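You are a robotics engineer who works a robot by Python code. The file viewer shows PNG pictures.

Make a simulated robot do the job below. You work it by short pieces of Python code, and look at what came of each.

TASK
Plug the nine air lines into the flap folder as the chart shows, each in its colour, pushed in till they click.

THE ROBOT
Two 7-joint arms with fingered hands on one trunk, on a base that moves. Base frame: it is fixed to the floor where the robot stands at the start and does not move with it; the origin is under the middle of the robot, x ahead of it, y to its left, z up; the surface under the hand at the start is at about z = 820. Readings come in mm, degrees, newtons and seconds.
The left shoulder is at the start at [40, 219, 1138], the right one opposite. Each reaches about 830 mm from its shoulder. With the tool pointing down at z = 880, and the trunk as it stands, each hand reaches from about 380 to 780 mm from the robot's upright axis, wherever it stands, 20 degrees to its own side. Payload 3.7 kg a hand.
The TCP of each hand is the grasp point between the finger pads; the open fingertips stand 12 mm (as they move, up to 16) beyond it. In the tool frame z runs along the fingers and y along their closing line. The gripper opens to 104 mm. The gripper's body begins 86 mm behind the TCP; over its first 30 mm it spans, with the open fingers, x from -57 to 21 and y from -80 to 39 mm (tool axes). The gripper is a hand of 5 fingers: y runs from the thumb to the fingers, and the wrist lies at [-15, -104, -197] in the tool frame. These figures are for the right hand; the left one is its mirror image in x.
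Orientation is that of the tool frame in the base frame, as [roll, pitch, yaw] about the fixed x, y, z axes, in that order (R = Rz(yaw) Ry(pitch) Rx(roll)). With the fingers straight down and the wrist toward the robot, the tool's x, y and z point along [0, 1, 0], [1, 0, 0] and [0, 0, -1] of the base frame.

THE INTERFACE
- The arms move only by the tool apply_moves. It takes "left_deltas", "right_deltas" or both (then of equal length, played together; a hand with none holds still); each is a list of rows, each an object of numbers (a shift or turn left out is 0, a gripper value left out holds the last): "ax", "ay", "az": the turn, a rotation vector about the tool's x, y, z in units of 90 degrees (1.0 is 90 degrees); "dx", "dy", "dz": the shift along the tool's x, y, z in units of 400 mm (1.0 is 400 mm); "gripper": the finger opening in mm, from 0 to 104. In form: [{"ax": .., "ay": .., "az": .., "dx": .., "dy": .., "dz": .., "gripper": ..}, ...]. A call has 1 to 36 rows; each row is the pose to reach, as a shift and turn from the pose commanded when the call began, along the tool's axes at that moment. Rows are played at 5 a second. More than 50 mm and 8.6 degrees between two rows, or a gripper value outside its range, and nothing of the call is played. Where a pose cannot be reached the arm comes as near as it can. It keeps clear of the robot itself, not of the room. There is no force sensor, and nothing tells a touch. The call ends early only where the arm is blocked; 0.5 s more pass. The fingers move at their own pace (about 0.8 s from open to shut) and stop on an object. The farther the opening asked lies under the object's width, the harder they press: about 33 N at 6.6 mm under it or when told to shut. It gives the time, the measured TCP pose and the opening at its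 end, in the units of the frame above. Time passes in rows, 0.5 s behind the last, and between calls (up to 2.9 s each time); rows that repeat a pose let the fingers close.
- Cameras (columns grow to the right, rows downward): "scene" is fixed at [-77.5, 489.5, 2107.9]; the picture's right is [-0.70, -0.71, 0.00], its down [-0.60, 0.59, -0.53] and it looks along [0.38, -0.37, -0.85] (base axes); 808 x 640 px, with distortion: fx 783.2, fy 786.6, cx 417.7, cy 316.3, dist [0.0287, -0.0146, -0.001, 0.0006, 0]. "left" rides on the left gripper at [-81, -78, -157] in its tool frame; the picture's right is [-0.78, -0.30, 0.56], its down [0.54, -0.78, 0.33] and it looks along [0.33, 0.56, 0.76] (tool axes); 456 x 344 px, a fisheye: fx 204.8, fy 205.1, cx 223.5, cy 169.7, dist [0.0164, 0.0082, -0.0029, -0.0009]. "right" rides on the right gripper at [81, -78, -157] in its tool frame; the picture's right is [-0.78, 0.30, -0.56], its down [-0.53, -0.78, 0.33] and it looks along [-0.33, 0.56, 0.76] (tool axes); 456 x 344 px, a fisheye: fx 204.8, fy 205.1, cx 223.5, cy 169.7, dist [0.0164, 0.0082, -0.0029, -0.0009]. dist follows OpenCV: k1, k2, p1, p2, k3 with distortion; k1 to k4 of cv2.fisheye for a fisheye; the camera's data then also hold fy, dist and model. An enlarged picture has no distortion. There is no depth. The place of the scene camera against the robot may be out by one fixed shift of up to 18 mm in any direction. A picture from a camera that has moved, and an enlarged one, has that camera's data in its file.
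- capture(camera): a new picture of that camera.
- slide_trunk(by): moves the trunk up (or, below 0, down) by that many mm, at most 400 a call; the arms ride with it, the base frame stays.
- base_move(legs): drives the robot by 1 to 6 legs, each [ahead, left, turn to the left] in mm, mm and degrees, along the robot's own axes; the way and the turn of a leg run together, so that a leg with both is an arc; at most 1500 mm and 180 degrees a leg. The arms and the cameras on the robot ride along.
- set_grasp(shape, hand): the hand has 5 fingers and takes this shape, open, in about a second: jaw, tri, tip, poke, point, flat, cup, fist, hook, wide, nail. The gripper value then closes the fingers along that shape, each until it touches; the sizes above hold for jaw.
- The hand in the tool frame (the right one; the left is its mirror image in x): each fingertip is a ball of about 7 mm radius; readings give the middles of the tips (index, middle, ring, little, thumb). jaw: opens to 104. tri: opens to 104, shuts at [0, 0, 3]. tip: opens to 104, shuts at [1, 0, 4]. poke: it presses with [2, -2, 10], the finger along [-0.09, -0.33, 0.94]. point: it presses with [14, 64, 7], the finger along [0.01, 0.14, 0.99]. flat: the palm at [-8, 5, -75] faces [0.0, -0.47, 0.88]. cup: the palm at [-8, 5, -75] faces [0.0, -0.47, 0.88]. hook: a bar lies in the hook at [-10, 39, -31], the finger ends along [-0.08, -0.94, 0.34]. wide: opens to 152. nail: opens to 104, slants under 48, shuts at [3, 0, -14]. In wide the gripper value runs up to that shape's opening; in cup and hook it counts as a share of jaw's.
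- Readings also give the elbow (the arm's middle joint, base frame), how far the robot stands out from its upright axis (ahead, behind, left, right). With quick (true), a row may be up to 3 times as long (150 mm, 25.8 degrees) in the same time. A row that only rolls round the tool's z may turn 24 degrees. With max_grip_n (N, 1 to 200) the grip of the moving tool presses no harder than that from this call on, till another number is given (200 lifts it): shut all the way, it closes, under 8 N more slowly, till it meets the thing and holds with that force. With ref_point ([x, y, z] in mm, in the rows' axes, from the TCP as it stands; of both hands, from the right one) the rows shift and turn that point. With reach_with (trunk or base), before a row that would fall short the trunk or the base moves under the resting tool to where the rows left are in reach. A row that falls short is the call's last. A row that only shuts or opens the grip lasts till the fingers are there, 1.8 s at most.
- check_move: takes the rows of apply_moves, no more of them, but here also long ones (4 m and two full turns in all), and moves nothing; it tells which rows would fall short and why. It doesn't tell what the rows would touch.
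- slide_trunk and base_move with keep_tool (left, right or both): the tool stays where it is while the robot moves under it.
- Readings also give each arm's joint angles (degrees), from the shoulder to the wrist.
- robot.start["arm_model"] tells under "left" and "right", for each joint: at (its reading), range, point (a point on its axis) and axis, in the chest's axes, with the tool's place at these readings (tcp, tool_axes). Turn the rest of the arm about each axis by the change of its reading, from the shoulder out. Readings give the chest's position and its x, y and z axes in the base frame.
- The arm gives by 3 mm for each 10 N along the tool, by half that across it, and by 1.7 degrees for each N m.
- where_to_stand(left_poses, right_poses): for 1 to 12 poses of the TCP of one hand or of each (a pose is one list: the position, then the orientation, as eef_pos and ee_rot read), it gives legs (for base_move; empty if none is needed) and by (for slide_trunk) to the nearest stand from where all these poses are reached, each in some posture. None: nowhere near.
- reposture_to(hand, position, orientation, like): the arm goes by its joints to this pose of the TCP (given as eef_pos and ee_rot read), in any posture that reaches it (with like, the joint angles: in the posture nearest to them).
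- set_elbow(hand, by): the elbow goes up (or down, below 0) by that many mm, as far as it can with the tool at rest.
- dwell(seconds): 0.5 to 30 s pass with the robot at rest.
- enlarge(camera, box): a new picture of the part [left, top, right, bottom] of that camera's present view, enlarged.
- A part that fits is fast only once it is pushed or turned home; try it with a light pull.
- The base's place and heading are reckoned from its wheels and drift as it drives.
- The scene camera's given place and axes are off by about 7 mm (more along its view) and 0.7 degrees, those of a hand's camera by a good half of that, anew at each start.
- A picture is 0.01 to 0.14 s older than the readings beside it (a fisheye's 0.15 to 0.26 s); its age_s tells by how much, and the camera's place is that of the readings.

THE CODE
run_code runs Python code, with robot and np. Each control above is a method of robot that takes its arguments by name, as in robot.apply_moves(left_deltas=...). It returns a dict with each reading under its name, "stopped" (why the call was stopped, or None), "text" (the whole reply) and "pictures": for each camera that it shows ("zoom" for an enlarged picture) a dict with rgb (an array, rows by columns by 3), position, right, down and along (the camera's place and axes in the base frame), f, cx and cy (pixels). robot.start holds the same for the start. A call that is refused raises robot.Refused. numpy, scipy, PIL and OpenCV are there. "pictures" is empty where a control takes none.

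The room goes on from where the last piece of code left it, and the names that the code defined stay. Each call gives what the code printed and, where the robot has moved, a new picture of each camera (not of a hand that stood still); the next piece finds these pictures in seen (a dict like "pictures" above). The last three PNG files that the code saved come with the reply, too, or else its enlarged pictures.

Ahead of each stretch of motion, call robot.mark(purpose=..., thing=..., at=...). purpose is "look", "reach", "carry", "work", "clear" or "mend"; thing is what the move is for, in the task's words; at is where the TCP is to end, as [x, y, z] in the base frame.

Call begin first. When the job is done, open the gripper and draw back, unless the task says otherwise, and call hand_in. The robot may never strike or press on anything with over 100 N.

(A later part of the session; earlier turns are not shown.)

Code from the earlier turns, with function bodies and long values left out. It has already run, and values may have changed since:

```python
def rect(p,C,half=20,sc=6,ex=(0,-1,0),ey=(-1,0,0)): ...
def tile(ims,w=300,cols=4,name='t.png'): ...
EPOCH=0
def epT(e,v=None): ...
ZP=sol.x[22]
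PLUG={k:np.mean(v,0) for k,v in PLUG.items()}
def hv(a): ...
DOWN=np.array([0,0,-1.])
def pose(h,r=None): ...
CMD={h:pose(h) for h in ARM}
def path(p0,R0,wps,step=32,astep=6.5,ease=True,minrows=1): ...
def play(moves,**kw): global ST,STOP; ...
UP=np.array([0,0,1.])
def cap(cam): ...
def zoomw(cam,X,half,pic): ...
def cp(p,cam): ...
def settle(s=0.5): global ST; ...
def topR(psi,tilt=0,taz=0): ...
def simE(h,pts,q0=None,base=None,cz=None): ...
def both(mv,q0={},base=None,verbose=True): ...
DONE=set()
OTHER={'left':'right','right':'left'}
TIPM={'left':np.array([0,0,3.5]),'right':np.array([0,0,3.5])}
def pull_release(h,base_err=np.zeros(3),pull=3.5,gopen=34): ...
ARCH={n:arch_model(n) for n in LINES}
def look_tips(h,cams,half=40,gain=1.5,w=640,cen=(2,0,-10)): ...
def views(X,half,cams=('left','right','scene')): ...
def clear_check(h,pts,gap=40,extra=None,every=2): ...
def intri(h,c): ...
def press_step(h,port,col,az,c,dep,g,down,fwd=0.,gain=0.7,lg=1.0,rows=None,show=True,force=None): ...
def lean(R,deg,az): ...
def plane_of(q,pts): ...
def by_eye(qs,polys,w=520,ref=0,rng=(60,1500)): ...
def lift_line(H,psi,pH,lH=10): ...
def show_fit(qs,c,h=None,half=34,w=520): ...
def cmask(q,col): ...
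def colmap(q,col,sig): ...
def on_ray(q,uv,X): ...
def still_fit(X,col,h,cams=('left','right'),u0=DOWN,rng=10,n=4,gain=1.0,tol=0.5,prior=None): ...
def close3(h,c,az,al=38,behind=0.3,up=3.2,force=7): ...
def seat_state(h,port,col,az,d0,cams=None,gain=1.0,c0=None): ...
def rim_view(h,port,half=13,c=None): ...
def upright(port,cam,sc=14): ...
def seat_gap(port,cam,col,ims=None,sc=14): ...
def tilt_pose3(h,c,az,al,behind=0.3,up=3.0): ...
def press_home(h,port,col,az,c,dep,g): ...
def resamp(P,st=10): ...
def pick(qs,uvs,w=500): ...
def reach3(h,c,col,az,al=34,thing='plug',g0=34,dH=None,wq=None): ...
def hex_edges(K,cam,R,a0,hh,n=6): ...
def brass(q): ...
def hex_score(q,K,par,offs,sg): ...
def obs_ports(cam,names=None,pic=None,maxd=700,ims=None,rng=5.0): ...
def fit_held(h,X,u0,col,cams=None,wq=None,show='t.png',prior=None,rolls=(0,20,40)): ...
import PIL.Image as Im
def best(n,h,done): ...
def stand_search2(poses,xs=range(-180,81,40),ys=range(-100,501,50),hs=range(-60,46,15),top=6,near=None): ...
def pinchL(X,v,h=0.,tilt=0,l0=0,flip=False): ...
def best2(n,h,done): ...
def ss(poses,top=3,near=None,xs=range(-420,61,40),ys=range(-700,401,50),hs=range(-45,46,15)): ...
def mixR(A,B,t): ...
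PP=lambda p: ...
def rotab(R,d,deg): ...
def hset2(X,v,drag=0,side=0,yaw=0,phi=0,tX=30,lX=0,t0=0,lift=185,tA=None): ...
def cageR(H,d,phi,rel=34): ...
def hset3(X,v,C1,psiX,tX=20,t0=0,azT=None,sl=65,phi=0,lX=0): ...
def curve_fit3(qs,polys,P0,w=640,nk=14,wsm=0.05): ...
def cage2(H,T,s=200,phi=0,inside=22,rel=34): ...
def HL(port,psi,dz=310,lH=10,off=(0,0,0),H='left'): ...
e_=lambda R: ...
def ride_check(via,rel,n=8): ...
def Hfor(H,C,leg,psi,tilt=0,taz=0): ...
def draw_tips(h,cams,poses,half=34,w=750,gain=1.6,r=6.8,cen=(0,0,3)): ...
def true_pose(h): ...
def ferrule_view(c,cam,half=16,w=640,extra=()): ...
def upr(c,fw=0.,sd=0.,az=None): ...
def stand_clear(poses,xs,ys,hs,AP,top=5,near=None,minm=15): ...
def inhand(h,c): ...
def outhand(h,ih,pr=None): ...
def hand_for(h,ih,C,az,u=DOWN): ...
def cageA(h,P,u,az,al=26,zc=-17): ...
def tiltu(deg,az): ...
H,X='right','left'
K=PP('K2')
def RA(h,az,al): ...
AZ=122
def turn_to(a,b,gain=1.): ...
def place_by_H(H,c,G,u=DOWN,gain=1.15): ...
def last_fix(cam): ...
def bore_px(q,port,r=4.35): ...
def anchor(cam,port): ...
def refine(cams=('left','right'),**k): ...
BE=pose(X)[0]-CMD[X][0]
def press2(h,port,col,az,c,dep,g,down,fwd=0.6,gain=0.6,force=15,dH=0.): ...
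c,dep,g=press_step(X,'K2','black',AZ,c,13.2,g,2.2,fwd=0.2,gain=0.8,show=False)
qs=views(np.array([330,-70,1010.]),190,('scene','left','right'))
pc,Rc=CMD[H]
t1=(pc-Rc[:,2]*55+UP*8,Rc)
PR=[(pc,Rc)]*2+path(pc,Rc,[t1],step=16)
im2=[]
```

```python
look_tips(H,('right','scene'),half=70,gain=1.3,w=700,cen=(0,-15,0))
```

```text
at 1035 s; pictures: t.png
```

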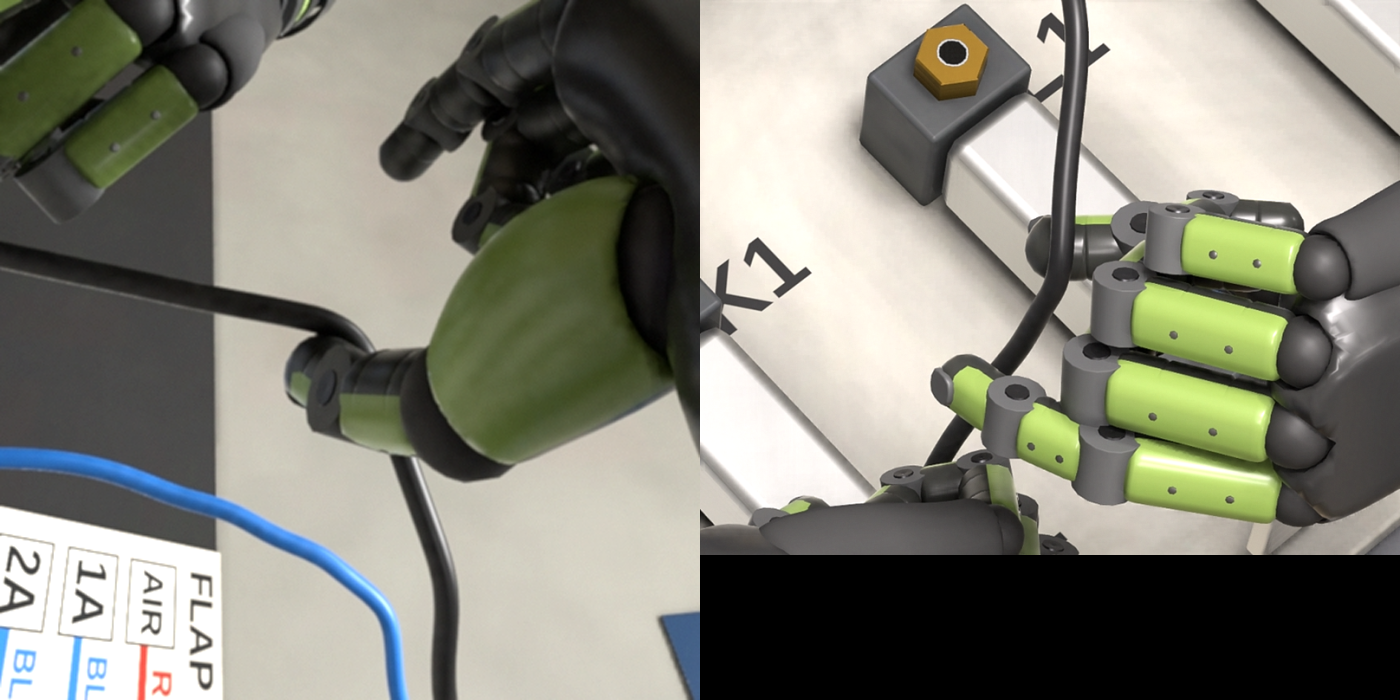

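```python
pc,Rc=CMD[H]; d=hv(-60)*16-UP*30; back=-Rc[:,2]*30; back[2]=0
Rn=rotab(Rc,UP,8)
PR=path(pc,Rc,[(pc+d+back*0.2,Rc),(pc+d*1.3+back,Rn)],step=12); both({H:PR}); clear_check(H,PR,gap=46); print([round(o[2]) for o in simE(H,PR)])
```

```text
right 7 rows; min margin 16 end 16 jump 5 q [58, 21, -83, 128, -11, -39, 5] elbow [ 121. -470.  966.]
  arms gap 23 at row 3 spheres [28, 1] end 26
right (tube, chart/knob, lowest): [(-33, 316, 903), (-27, 309, 907), (-38, 314, 905), (-47, 322, 906)]
[17, 19, 19, 17, 17, 16, 16]
at 1035 s; pictures: none, as the robot has not moved
```

```python
play({H:(PR,None)}); settle(0.5); refine()
look_tips(H,('right','scene'),half=90,gain=1.3,w=700,cen=(0,-15,20))
im2=[]; seat_gap('K2',X,'black',im2); seat_gap('K2',H,'black',im2); Im.fromarray(np.hstack(im2)).save('u.png'); c2K=(K+UP*13.6,DOWN); intri(X,c2K)
```

```text
t 1036.4 stopped None
right [ 193.9    5.6 1001.1] err [1.  0.4 2.4] [ 0.1 -0.1  0. ] gap 43.5 tips [0.2, 29.3, 4.2] [-0.1, -29.9, 2.5] q [56, 20, -81, 128, -9, -38, 2] elbow [112.0, -468.6, 956.1] cz 1125.4
left pose fix [ 0.68 -0.11 -0.2   0.13  0.02 -0.06] sd [0.18 0.42 0.28 0.05 0.06 0.03] ports ['K2', 'L2', 'L1', '2B', '3B'] rms 0.08
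right pose fix [-0.51  3.03  2.83  0.11 -0.08  0.14] sd [0.54 0.31 0.43 0.08 0.13 0.12] ports ['L2', 'K2'] rms 0.02
K2 left gap -1.89 edge 3.3
K2 right gap 7.89 edge 7.5
axis ahead of the grip 2.4, sideways 0.4, grip above centre 1.8, alpha 41.3 beta 2.6 | tips (up,fwd,side) [[-5.7, -8.9, 23.8], [7.0, 3.5, 24.9], [2.9, -4.1, -24.2]]
at 1037 s; pictures: scene, right, t.png, u.png
```

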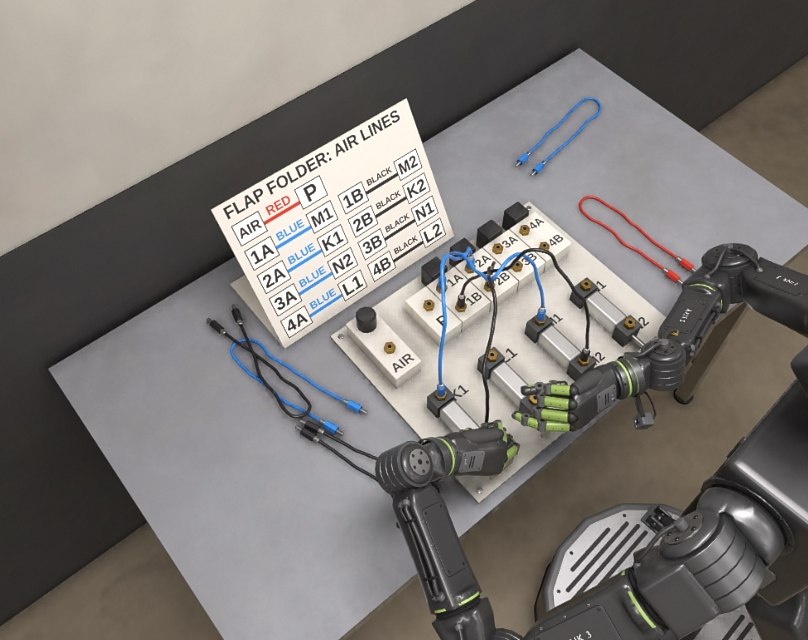

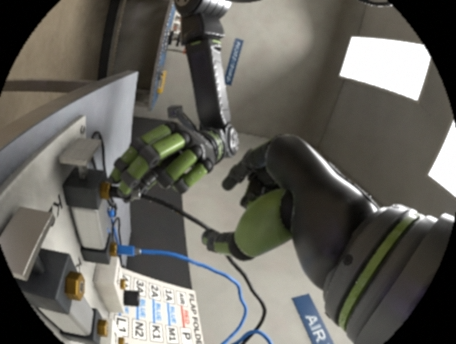

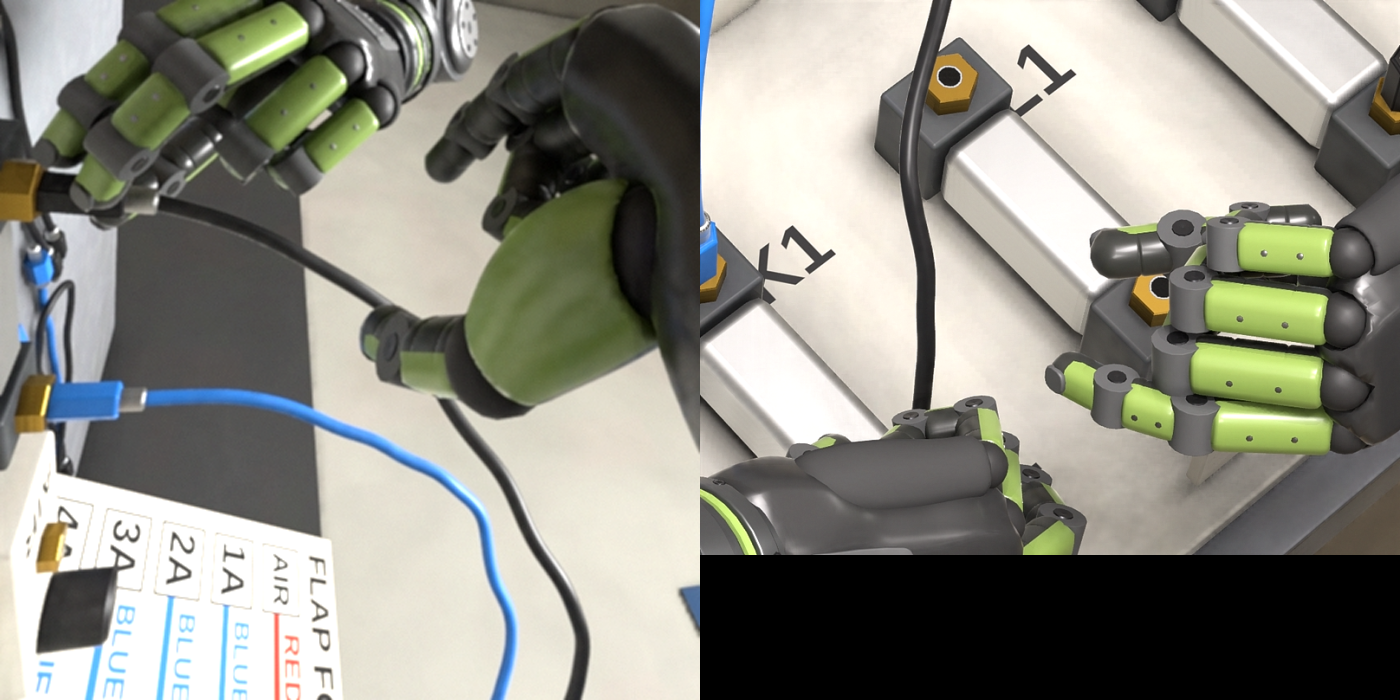

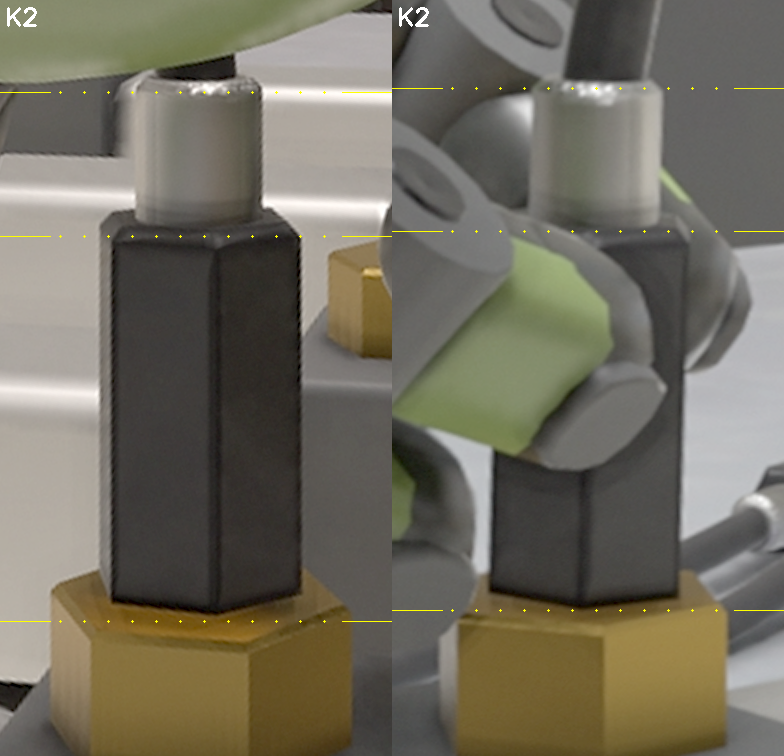

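```python
c2K=(K+UP*13.8,DOWN); robot.mark(purpose='work',thing='press the plug home in K2',at=(K+UP*16).tolist())
close3(X,c2K,AZ,al=41,behind=0.0,up=4.8); refine((X,)); intri(X,c2K); BE=pose(X)[0]-CMD[X][0]
pc,Rc=CMD[X]; D_=-hv(AZ); pts=[(pc-UP*d+D_*0.6*d/9,Rc) for d in (1.5,4,7,9.5,9.5)]
play({X:(pts,0)},max_grip_n=21); refine(); print('lag',(pose(X)[0]-CMD[X][0]-BE).round(1)); intri(X,(K+UP*13,DOWN))
im2=[]; seat_gap('K2',X,'black',im2); seat_gap('K2',H,'black',im2); Im.fromarray(np.hstack(im2)).save('u.png')
```

```text
last shift [ 0.9 -2.2  3.2]
t 1038.8 stopped None
left [224.8  51.9 904.2] err [-0.6 -0.8 -0.2] [-0.3 -0.2  0.1] gap 11.4 tips [-10.2, 10.7, 4.6] [0.6, -15.7, 3.4] q [27, 52, -16, 103, 114, -94, -132] elbow [-30.6, 308.8, 960.4] cz 1125.4
left pose fix [ 0.91 -0.29  0.53  0.01  0.08 -0.09] sd [0.2  0.59 0.33 0.06 0.09 0.04] ports ['K2', 'L1', '2B', '3B'] rms 0.11
axis ahead of the grip -0.1, sideways 0.2, grip above centre 4.7, alpha 41.3 beta 2.6 | tips (up,fwd,side) [[-2.8, -5.6, 10.8], [11.9, 4.6, 11.1], [5.3, -1.6, -13.8]]
t 1040.9 stopped None
left [224.6  51.8 900.8] err [-1.2 -0.4  5.9] [-0.5 -0.7  0. ] gap 8.6 tips [-8.6, 8.9, 3.3] [2.3, -12.3, 1.9] q [26, 52, -16, 103, 114, -93, -133] elbow [-33.1, 306.5, 953.0] cz 1125.4
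left pose fix [ 0.01  0.3  -0.48  0.06  0.07 -0.03] sd [0.2  0.6  0.32 0.06 0.09 0.04] ports ['K2', 'L1', '2B', '3B'] rms 0.11
right pose fix [ 0.49  3.01  2.97  0.11 -0.11  0.03] sd [0.5  0.3  0.45 0.08 0.14 0.1 ] ports ['L2', 'K2'] rms 0.04
lag [-0.7  0.6  6.9]
axis ahead of the grip 0.5, sideways -0.3, grip above centre 2.3, alpha 40.8 beta 2.8 | tips (up,fwd,side) [[-4.4, -7.1, 9.1], [10.2, 5.2, 11.4], [5.8, -1.1, -11.6]]
K2 left gap -2.06 edge 3.9
K2 right gap 7.89 edge 10.6
at 1041 s; pictures: scene, left, u.png
```

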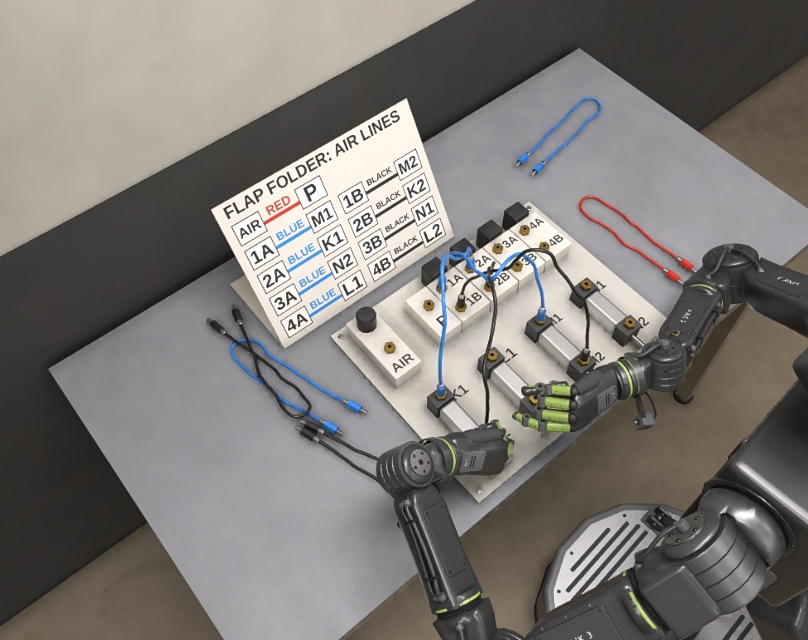

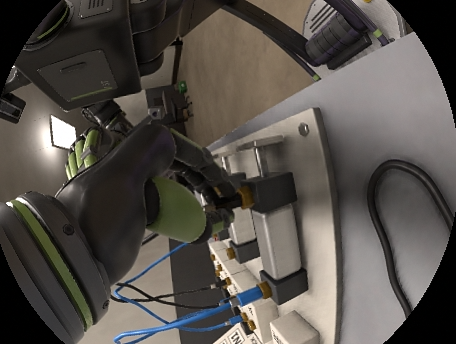

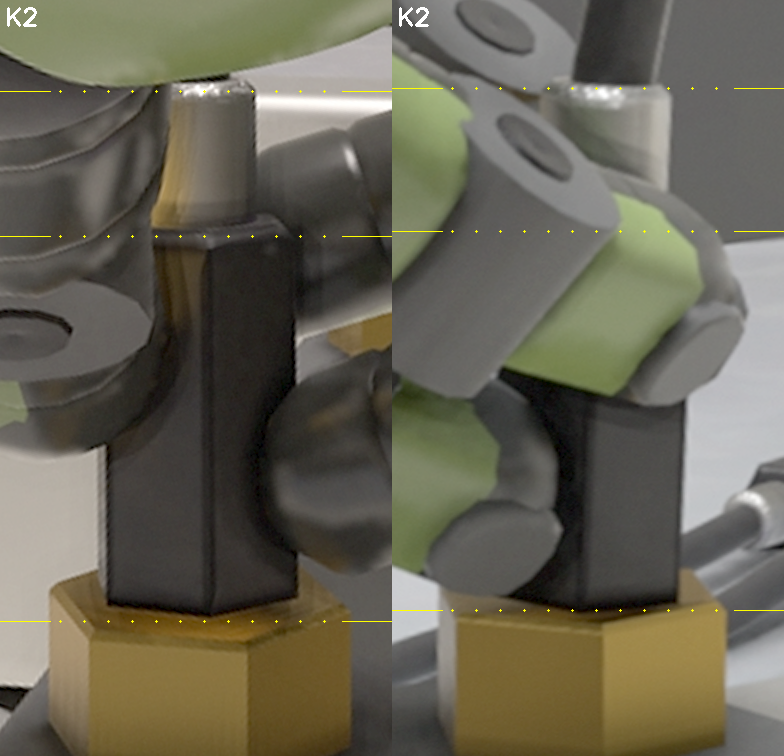

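```python
pc,Rc=CMD[X]; pts=[(pc-UP*d,Rc) for d in (1.5,3.2,3.2)]
play({X:(pts,0)},max_grip_n=26); refine(); print('lag',(pose(X)[0]-CMD[X][0]-BE).round(1)); intri(X,(K+UP*13,DOWN))
im2=[]; seat_gap('K2',X,'black',im2); seat_gap('K2',H,'black',im2); Im.fromarray(np.hstack(im2)).save('u.png')
```

```text
t 1042.0 stopped None
left [224.6  53.9 900. ] err [-1.2  1.7  8.3] [-0.5 -0.7  0. ] gap 7.1 tips [-7.6, 7.9, 3.3] [2.9, -11.6, 1.8] q [26, 52, -16, 103, 114, -93, -133] elbow [-32.5, 307.8, 954.4] cz 1125.4
left pose fix [-0.65 -0.44 -0.84  0.01  0.02 -0.16] sd [0.19 0.61 0.32 0.06 0.09 0.04] ports ['K2', 'L1', '2B', '3B'] rms 0.07
right pose fix [ 0.4   3.28  2.9   0.13 -0.11  0.03] sd [0.49 0.3  0.45 0.08 0.14 0.1 ] ports ['L2', 'K2'] rms 0.04
lag [-0.7  2.7  9.3]
axis ahead of the grip 1.7, sideways -0.1, grip above centre 0.8, alpha 40.7 beta 2.8 | tips (up,fwd,side) [[-5.2, -7.7, 8.1], [9.3, 5.0, 9.8], [4.7, -2.0, -11.0]]
K2 left gap 7.89 edge 7.1
K2 right gap 6.39 edge 0.2
at 1042 s; pictures: scene, u.png
```

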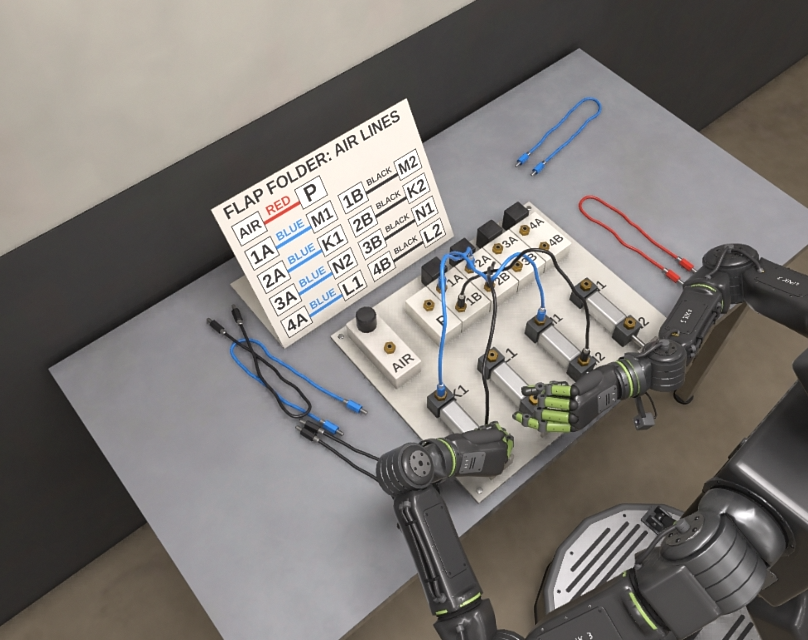

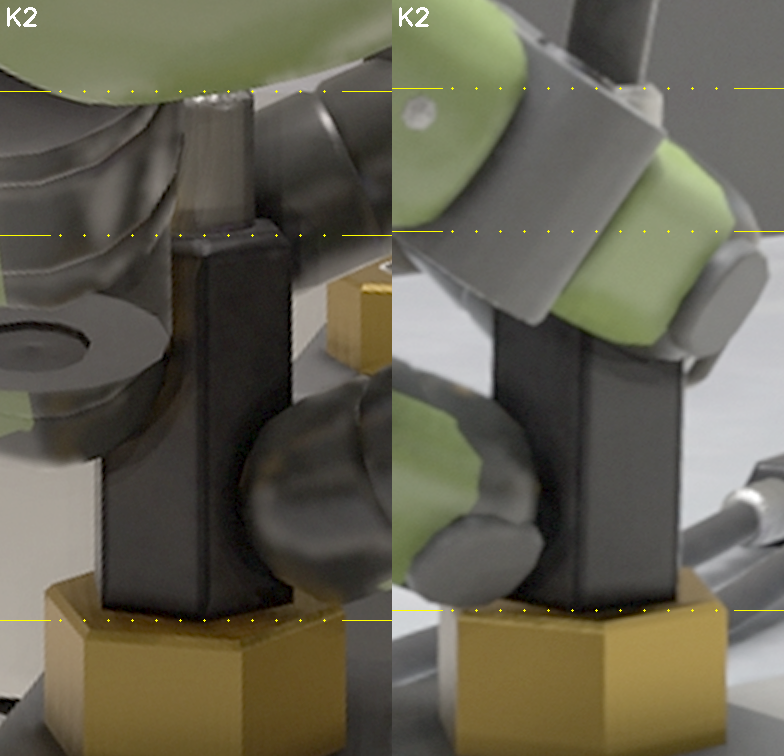

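```python
pull_release(X,BE); settle(0.5); refine()
im2=[]; seat_gap('K2',X,'black',im2); seat_gap('K2',H,'black',im2); seat_gap('K1',X,'blue',im2); seat_gap('K1',H,'blue',im2); Im.fromarray(np.hstack(im2)).save('u.png')
```

```text
t 1044.2 stopped None
left [224.6  54.1 903.4] err [-0.4 -0.8  0.4] [-0.2 -0.2  0.1] gap 35.3 tips [-8.5, 23.9, 4.7] [-0.1, -25.8, 3.3] q [26, 52, -16, 103, 114, -94, -132] elbow [-30.8, 306.4, 957.2] cz 1125.0
left pose fix [ 0.99 -0.53 -0.77  0.17  0.04 -0.13] sd [0.28 0.48 0.37 0.07 0.06 0.04] ports ['L2', 'L1', '2B', '3B'] rms 0.1
right pose fix [-0.36  3.54  3.16  0.16 -0.09  0.1 ] sd [0.52 0.31 0.44 0.08 0.13 0.11] ports ['L2', 'K2'] rms 0.03
K2 left gap -1.24 edge 4.0
K2 right gap 7.74 edge 10.0
K1 left gap 7.84 edge 14.0
K1 right gap 7.89 edge 7.8
at 1045 s; pictures: scene, left, u.png
```

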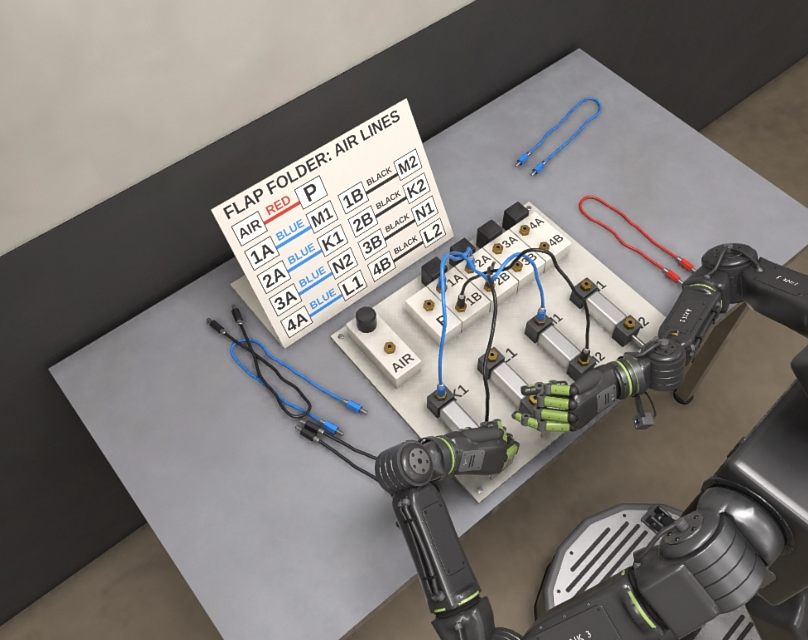

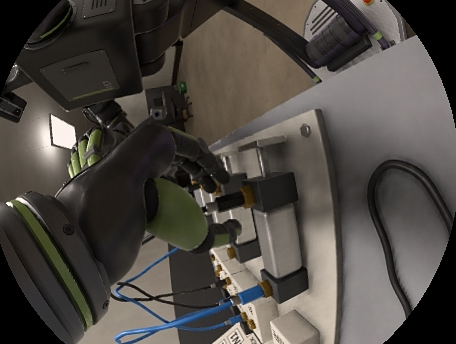

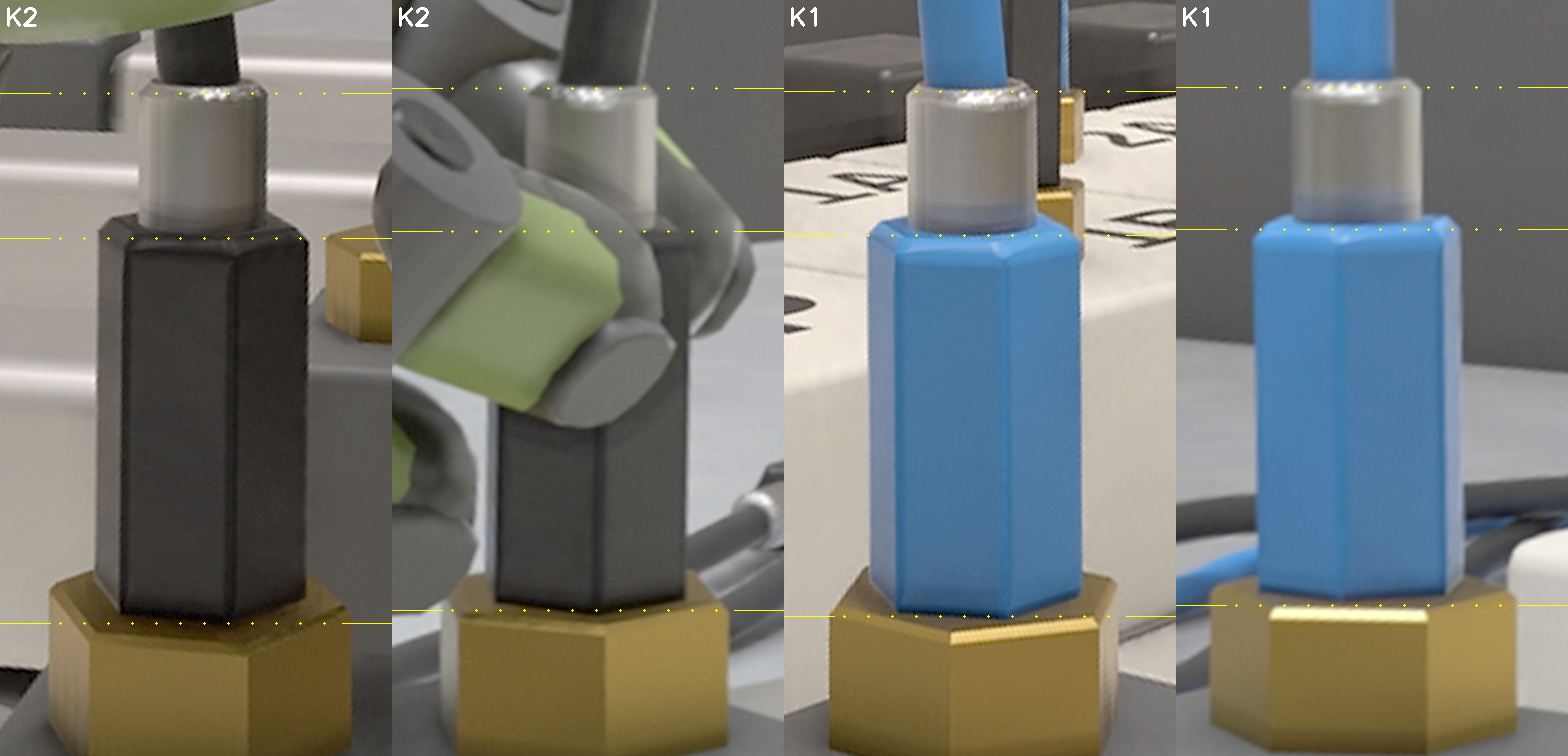

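```python
DONE.add('K2')
ARCH['b']=resamp([PP('2B'),PP('2B')+UP*38,(420,-188,975),(400,-170,1050),(365,-130,1100),(320,-75,1075),(270,-10,1020),(232,32,960),PP('K2')+UP*38,PP('K2')])
im,P_=rect(cp(cap('scene'),'scene'),(440,215,ZP),half=75,sc=6)
q=zoomw('scene',np.array([430,215,ZP]),80,cap('scene'))[1]; im,P_=rect(q,(430,215,ZP-1),half=80,sc=5.5); Im.fromarray(im).save('t.png')
def hset4(X,v,C1,psiX,tX=20,t0=0,dA=0,phi=20,lX=10,flip=False,s=195):
    H=OTHER[X]; sg=-1 if X=='left' else 1; azP=psiX-sg*90; R1=lean(topR(psiX,tX,azP),lX,psiX+180); azT=azP+dA
    d=hv(azT)*np.cos(np.radians(47))+UP*np.sin(np.radians(47)); k=s/195; XH=np.array(C1)-hv(azP+dA/2)*(20+135*k)-UP*(125*k**1.3); RH=cageR(H,d,phi*sg)
    return [pinchL(X,v,0,t0,flip=flip),(X,np.array(C1)-R1@TIPM[X],R1),(H,XH+RH[:,2]*18,RH)]
AP=np.vstack([ARCH[m] for m in 'aefb'])
for C1,psiX in [((450,190,1065),10),((420,220,1065),20),((470,240,1065),30)]:
    ps=hset4('right',PLUG['kC2'],C1,psiX,t0=-10,dA=20,phi=10); print(C1,psiX,ps[2][1].round())
    o=stand_clear(ps,range(-260,41,50),range(0,551,50),range(-30,46,15),AP,top=3,near=(-178,-157))
```

```text
(450, 190, 1065) 10 [401. 334. 923.]
   ((-160, 350, 0), [25, 54, 27], [41, 125, 205])
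   ((-160, 150, 15), [40, 45, 40], [-21, 95, 205])
   ((-160, 400, 0), [24, 57, 20], [53, 125, 205])
(420, 220, 1065) 20 [347. 353. 923.]
   ((-160, 350, 0), [25, 51, 23], [41, 133, 219])
   ((-160, 300, 0), [24, 51, 25], [33, 127, 219])
   ((-210, 250, 15), [25, 50, 26], [24, 119, 219])
(470, 240, 1065) 30 [375. 358. 923.]
   ((-110, 0, 30), [50, 53, 40], [-37, 19, 216])
   ((-160, 0, 30), [37, 57, 39], [-33, 10, 216])
   ((-160, 300, 0), [24, 55, 23], [33, 113, 216])
at 1045 s; pictures: t.png
```

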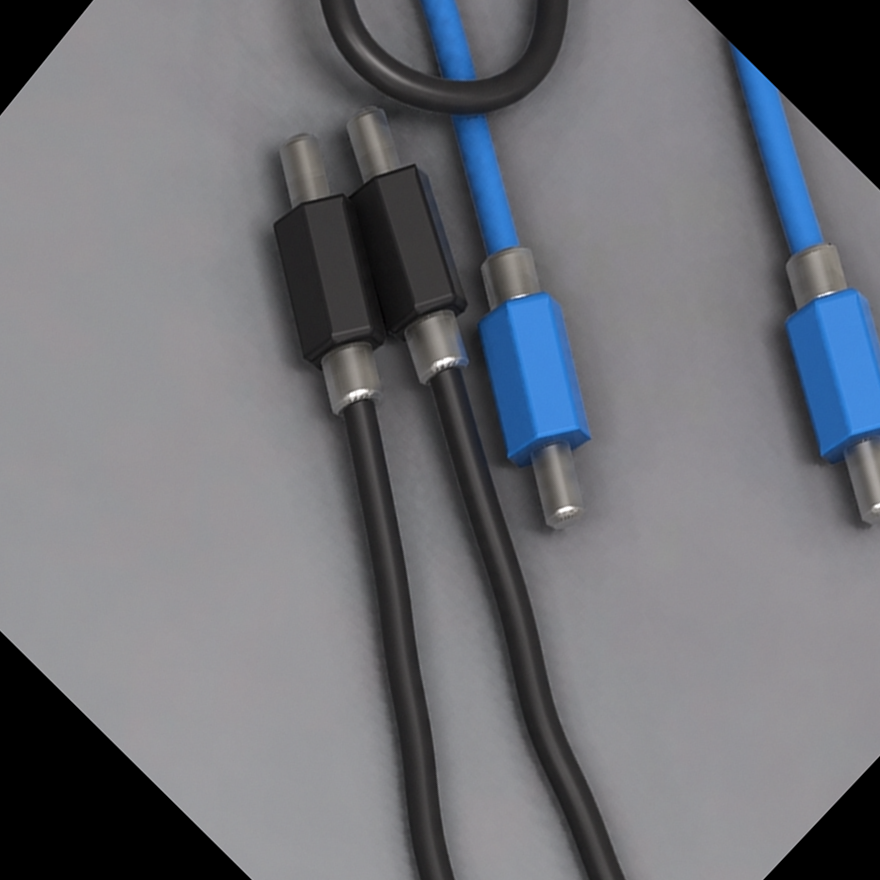

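```python
import inspect
import types
L=[]
for n,f in list(globals().items()):
    if isinstance(f,types.FunctionType):
        try: sg=str(inspect.signature(f))
        except: sg='?'
        if len(sg)>170: sg=sg[:170]+'...'
        L.append(f"{n}{sg} {('| '+f.__doc__[:130]) if f.__doc__ else ''}")
print('\n'.join(L))
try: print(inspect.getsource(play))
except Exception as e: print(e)
```

```text
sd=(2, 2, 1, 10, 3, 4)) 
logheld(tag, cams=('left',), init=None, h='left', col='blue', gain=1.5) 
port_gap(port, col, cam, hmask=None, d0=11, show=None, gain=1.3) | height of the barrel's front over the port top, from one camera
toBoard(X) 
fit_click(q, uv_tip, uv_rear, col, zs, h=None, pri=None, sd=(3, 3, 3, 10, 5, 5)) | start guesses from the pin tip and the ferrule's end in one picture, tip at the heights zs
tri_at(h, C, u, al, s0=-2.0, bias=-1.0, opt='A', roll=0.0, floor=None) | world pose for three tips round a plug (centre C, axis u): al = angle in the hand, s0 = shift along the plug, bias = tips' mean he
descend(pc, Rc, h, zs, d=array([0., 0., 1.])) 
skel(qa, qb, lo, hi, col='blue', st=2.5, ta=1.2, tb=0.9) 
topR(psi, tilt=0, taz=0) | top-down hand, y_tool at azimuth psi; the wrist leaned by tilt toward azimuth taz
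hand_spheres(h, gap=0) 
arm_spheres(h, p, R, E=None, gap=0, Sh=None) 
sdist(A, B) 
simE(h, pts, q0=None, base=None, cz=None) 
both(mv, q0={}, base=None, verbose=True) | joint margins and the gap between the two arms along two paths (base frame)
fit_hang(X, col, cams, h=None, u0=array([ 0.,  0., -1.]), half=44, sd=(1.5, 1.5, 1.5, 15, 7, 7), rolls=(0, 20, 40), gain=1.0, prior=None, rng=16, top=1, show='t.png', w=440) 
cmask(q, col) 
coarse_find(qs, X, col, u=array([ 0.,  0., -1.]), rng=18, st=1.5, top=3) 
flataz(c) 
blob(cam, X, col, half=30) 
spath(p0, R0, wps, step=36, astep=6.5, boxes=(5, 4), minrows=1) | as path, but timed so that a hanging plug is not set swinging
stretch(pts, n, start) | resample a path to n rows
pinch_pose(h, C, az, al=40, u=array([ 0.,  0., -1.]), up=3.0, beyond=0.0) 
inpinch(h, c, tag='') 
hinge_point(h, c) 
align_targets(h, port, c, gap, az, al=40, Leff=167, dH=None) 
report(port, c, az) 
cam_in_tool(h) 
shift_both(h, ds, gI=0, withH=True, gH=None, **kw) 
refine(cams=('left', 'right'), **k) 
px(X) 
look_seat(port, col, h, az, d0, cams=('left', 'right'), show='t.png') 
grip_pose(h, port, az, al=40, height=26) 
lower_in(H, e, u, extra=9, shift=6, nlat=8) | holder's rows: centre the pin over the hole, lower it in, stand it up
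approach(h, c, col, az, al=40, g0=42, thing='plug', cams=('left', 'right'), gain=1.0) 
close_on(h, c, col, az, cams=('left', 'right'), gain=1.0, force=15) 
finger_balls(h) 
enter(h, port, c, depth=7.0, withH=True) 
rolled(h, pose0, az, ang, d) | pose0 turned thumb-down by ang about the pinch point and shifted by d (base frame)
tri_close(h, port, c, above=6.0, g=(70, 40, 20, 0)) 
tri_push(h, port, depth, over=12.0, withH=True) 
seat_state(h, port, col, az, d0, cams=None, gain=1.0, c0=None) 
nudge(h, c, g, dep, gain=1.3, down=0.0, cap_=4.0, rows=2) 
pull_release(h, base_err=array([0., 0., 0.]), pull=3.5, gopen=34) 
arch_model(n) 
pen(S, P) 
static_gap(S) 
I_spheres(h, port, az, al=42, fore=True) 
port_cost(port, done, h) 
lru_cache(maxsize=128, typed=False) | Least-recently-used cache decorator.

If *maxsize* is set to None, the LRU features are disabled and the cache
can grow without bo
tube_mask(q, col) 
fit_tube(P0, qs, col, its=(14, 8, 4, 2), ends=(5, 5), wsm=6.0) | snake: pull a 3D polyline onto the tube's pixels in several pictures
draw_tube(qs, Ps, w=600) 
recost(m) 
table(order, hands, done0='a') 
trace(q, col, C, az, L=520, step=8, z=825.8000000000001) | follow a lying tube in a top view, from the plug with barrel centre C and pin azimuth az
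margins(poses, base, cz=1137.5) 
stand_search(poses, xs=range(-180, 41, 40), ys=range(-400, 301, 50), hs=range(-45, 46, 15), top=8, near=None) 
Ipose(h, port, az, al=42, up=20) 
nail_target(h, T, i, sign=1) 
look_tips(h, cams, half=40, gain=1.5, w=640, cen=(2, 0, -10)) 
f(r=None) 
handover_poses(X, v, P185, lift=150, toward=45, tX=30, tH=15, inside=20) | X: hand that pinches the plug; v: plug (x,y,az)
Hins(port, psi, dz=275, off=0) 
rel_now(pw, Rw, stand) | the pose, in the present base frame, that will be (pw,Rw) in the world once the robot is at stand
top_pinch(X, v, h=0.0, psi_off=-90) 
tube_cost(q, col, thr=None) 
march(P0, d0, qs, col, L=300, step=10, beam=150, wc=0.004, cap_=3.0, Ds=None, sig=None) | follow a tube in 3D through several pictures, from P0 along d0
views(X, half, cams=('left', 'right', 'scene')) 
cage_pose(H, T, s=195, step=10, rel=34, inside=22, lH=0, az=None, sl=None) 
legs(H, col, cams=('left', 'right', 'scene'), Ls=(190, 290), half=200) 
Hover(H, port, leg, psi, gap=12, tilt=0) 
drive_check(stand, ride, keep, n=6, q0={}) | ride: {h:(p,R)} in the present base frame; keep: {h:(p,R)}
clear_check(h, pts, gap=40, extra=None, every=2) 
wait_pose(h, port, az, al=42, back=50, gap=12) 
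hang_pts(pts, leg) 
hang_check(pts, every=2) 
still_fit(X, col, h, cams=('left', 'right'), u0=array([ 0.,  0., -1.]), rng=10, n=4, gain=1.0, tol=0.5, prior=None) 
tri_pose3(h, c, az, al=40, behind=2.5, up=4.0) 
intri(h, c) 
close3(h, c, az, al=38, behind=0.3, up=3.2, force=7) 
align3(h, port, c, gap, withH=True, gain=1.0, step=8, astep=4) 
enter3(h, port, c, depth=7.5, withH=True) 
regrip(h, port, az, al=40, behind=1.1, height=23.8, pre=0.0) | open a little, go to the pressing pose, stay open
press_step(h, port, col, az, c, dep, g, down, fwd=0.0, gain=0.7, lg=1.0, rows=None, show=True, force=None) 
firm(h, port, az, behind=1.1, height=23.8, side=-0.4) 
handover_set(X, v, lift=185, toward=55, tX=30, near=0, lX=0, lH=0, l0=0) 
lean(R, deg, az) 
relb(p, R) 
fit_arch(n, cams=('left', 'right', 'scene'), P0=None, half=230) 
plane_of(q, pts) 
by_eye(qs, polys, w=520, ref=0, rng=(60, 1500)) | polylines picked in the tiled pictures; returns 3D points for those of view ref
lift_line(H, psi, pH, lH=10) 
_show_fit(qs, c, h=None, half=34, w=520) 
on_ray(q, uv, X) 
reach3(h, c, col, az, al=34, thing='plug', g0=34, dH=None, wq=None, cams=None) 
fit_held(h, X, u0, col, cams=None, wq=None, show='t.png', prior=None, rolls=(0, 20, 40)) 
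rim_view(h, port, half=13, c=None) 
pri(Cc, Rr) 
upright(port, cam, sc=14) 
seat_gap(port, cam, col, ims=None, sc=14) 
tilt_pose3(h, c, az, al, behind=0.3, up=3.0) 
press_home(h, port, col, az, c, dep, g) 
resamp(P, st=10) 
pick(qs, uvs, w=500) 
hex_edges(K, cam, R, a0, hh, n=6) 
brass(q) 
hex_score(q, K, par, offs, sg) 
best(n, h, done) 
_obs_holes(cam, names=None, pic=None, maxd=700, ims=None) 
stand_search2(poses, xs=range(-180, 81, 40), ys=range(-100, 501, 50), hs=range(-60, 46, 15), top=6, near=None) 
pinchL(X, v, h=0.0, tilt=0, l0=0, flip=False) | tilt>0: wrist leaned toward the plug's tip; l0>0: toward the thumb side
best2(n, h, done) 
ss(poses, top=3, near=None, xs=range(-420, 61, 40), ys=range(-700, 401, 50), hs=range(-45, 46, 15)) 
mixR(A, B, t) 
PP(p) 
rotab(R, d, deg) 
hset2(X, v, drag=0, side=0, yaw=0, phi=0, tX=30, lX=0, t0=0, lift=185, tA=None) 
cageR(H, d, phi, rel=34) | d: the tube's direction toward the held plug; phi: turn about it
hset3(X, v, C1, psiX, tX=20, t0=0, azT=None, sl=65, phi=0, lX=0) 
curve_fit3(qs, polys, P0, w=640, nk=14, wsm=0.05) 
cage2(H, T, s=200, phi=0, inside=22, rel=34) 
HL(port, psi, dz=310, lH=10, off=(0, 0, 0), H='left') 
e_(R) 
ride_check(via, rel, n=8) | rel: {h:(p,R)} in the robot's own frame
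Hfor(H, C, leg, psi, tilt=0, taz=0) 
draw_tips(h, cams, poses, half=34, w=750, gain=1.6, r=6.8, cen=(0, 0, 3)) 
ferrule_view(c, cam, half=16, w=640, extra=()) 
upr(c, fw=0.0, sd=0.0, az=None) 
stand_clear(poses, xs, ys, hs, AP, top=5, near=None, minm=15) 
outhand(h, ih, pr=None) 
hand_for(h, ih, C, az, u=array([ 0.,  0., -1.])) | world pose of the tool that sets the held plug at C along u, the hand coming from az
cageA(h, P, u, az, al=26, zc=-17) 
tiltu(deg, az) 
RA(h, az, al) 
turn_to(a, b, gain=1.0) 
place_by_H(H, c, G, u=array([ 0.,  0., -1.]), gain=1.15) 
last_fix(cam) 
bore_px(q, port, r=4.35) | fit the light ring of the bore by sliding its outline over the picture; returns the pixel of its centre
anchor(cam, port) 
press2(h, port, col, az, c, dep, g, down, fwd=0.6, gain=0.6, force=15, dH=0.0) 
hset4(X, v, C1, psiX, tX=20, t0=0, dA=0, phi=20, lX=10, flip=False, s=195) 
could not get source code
at 1045 s; pictures: none, as the robot has not moved
```

```python
from PIL import Image
ps={}
for c in ['scene','left','right']:
    r=robot.capture(camera=c); ps[c]=r['pictures'][c]
Image.fromarray(ps['scene']['rgb']).resize((1616,1280),Image.LANCZOS).save('s.png')
Image.fromarray(np.hstack([ps['left']['rgb'],ps['right']['rgb']])).resize((1824,688),Image.LANCZOS).save('h.png')
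```

```text
at 1045 s; pictures: s.png, h.png
```

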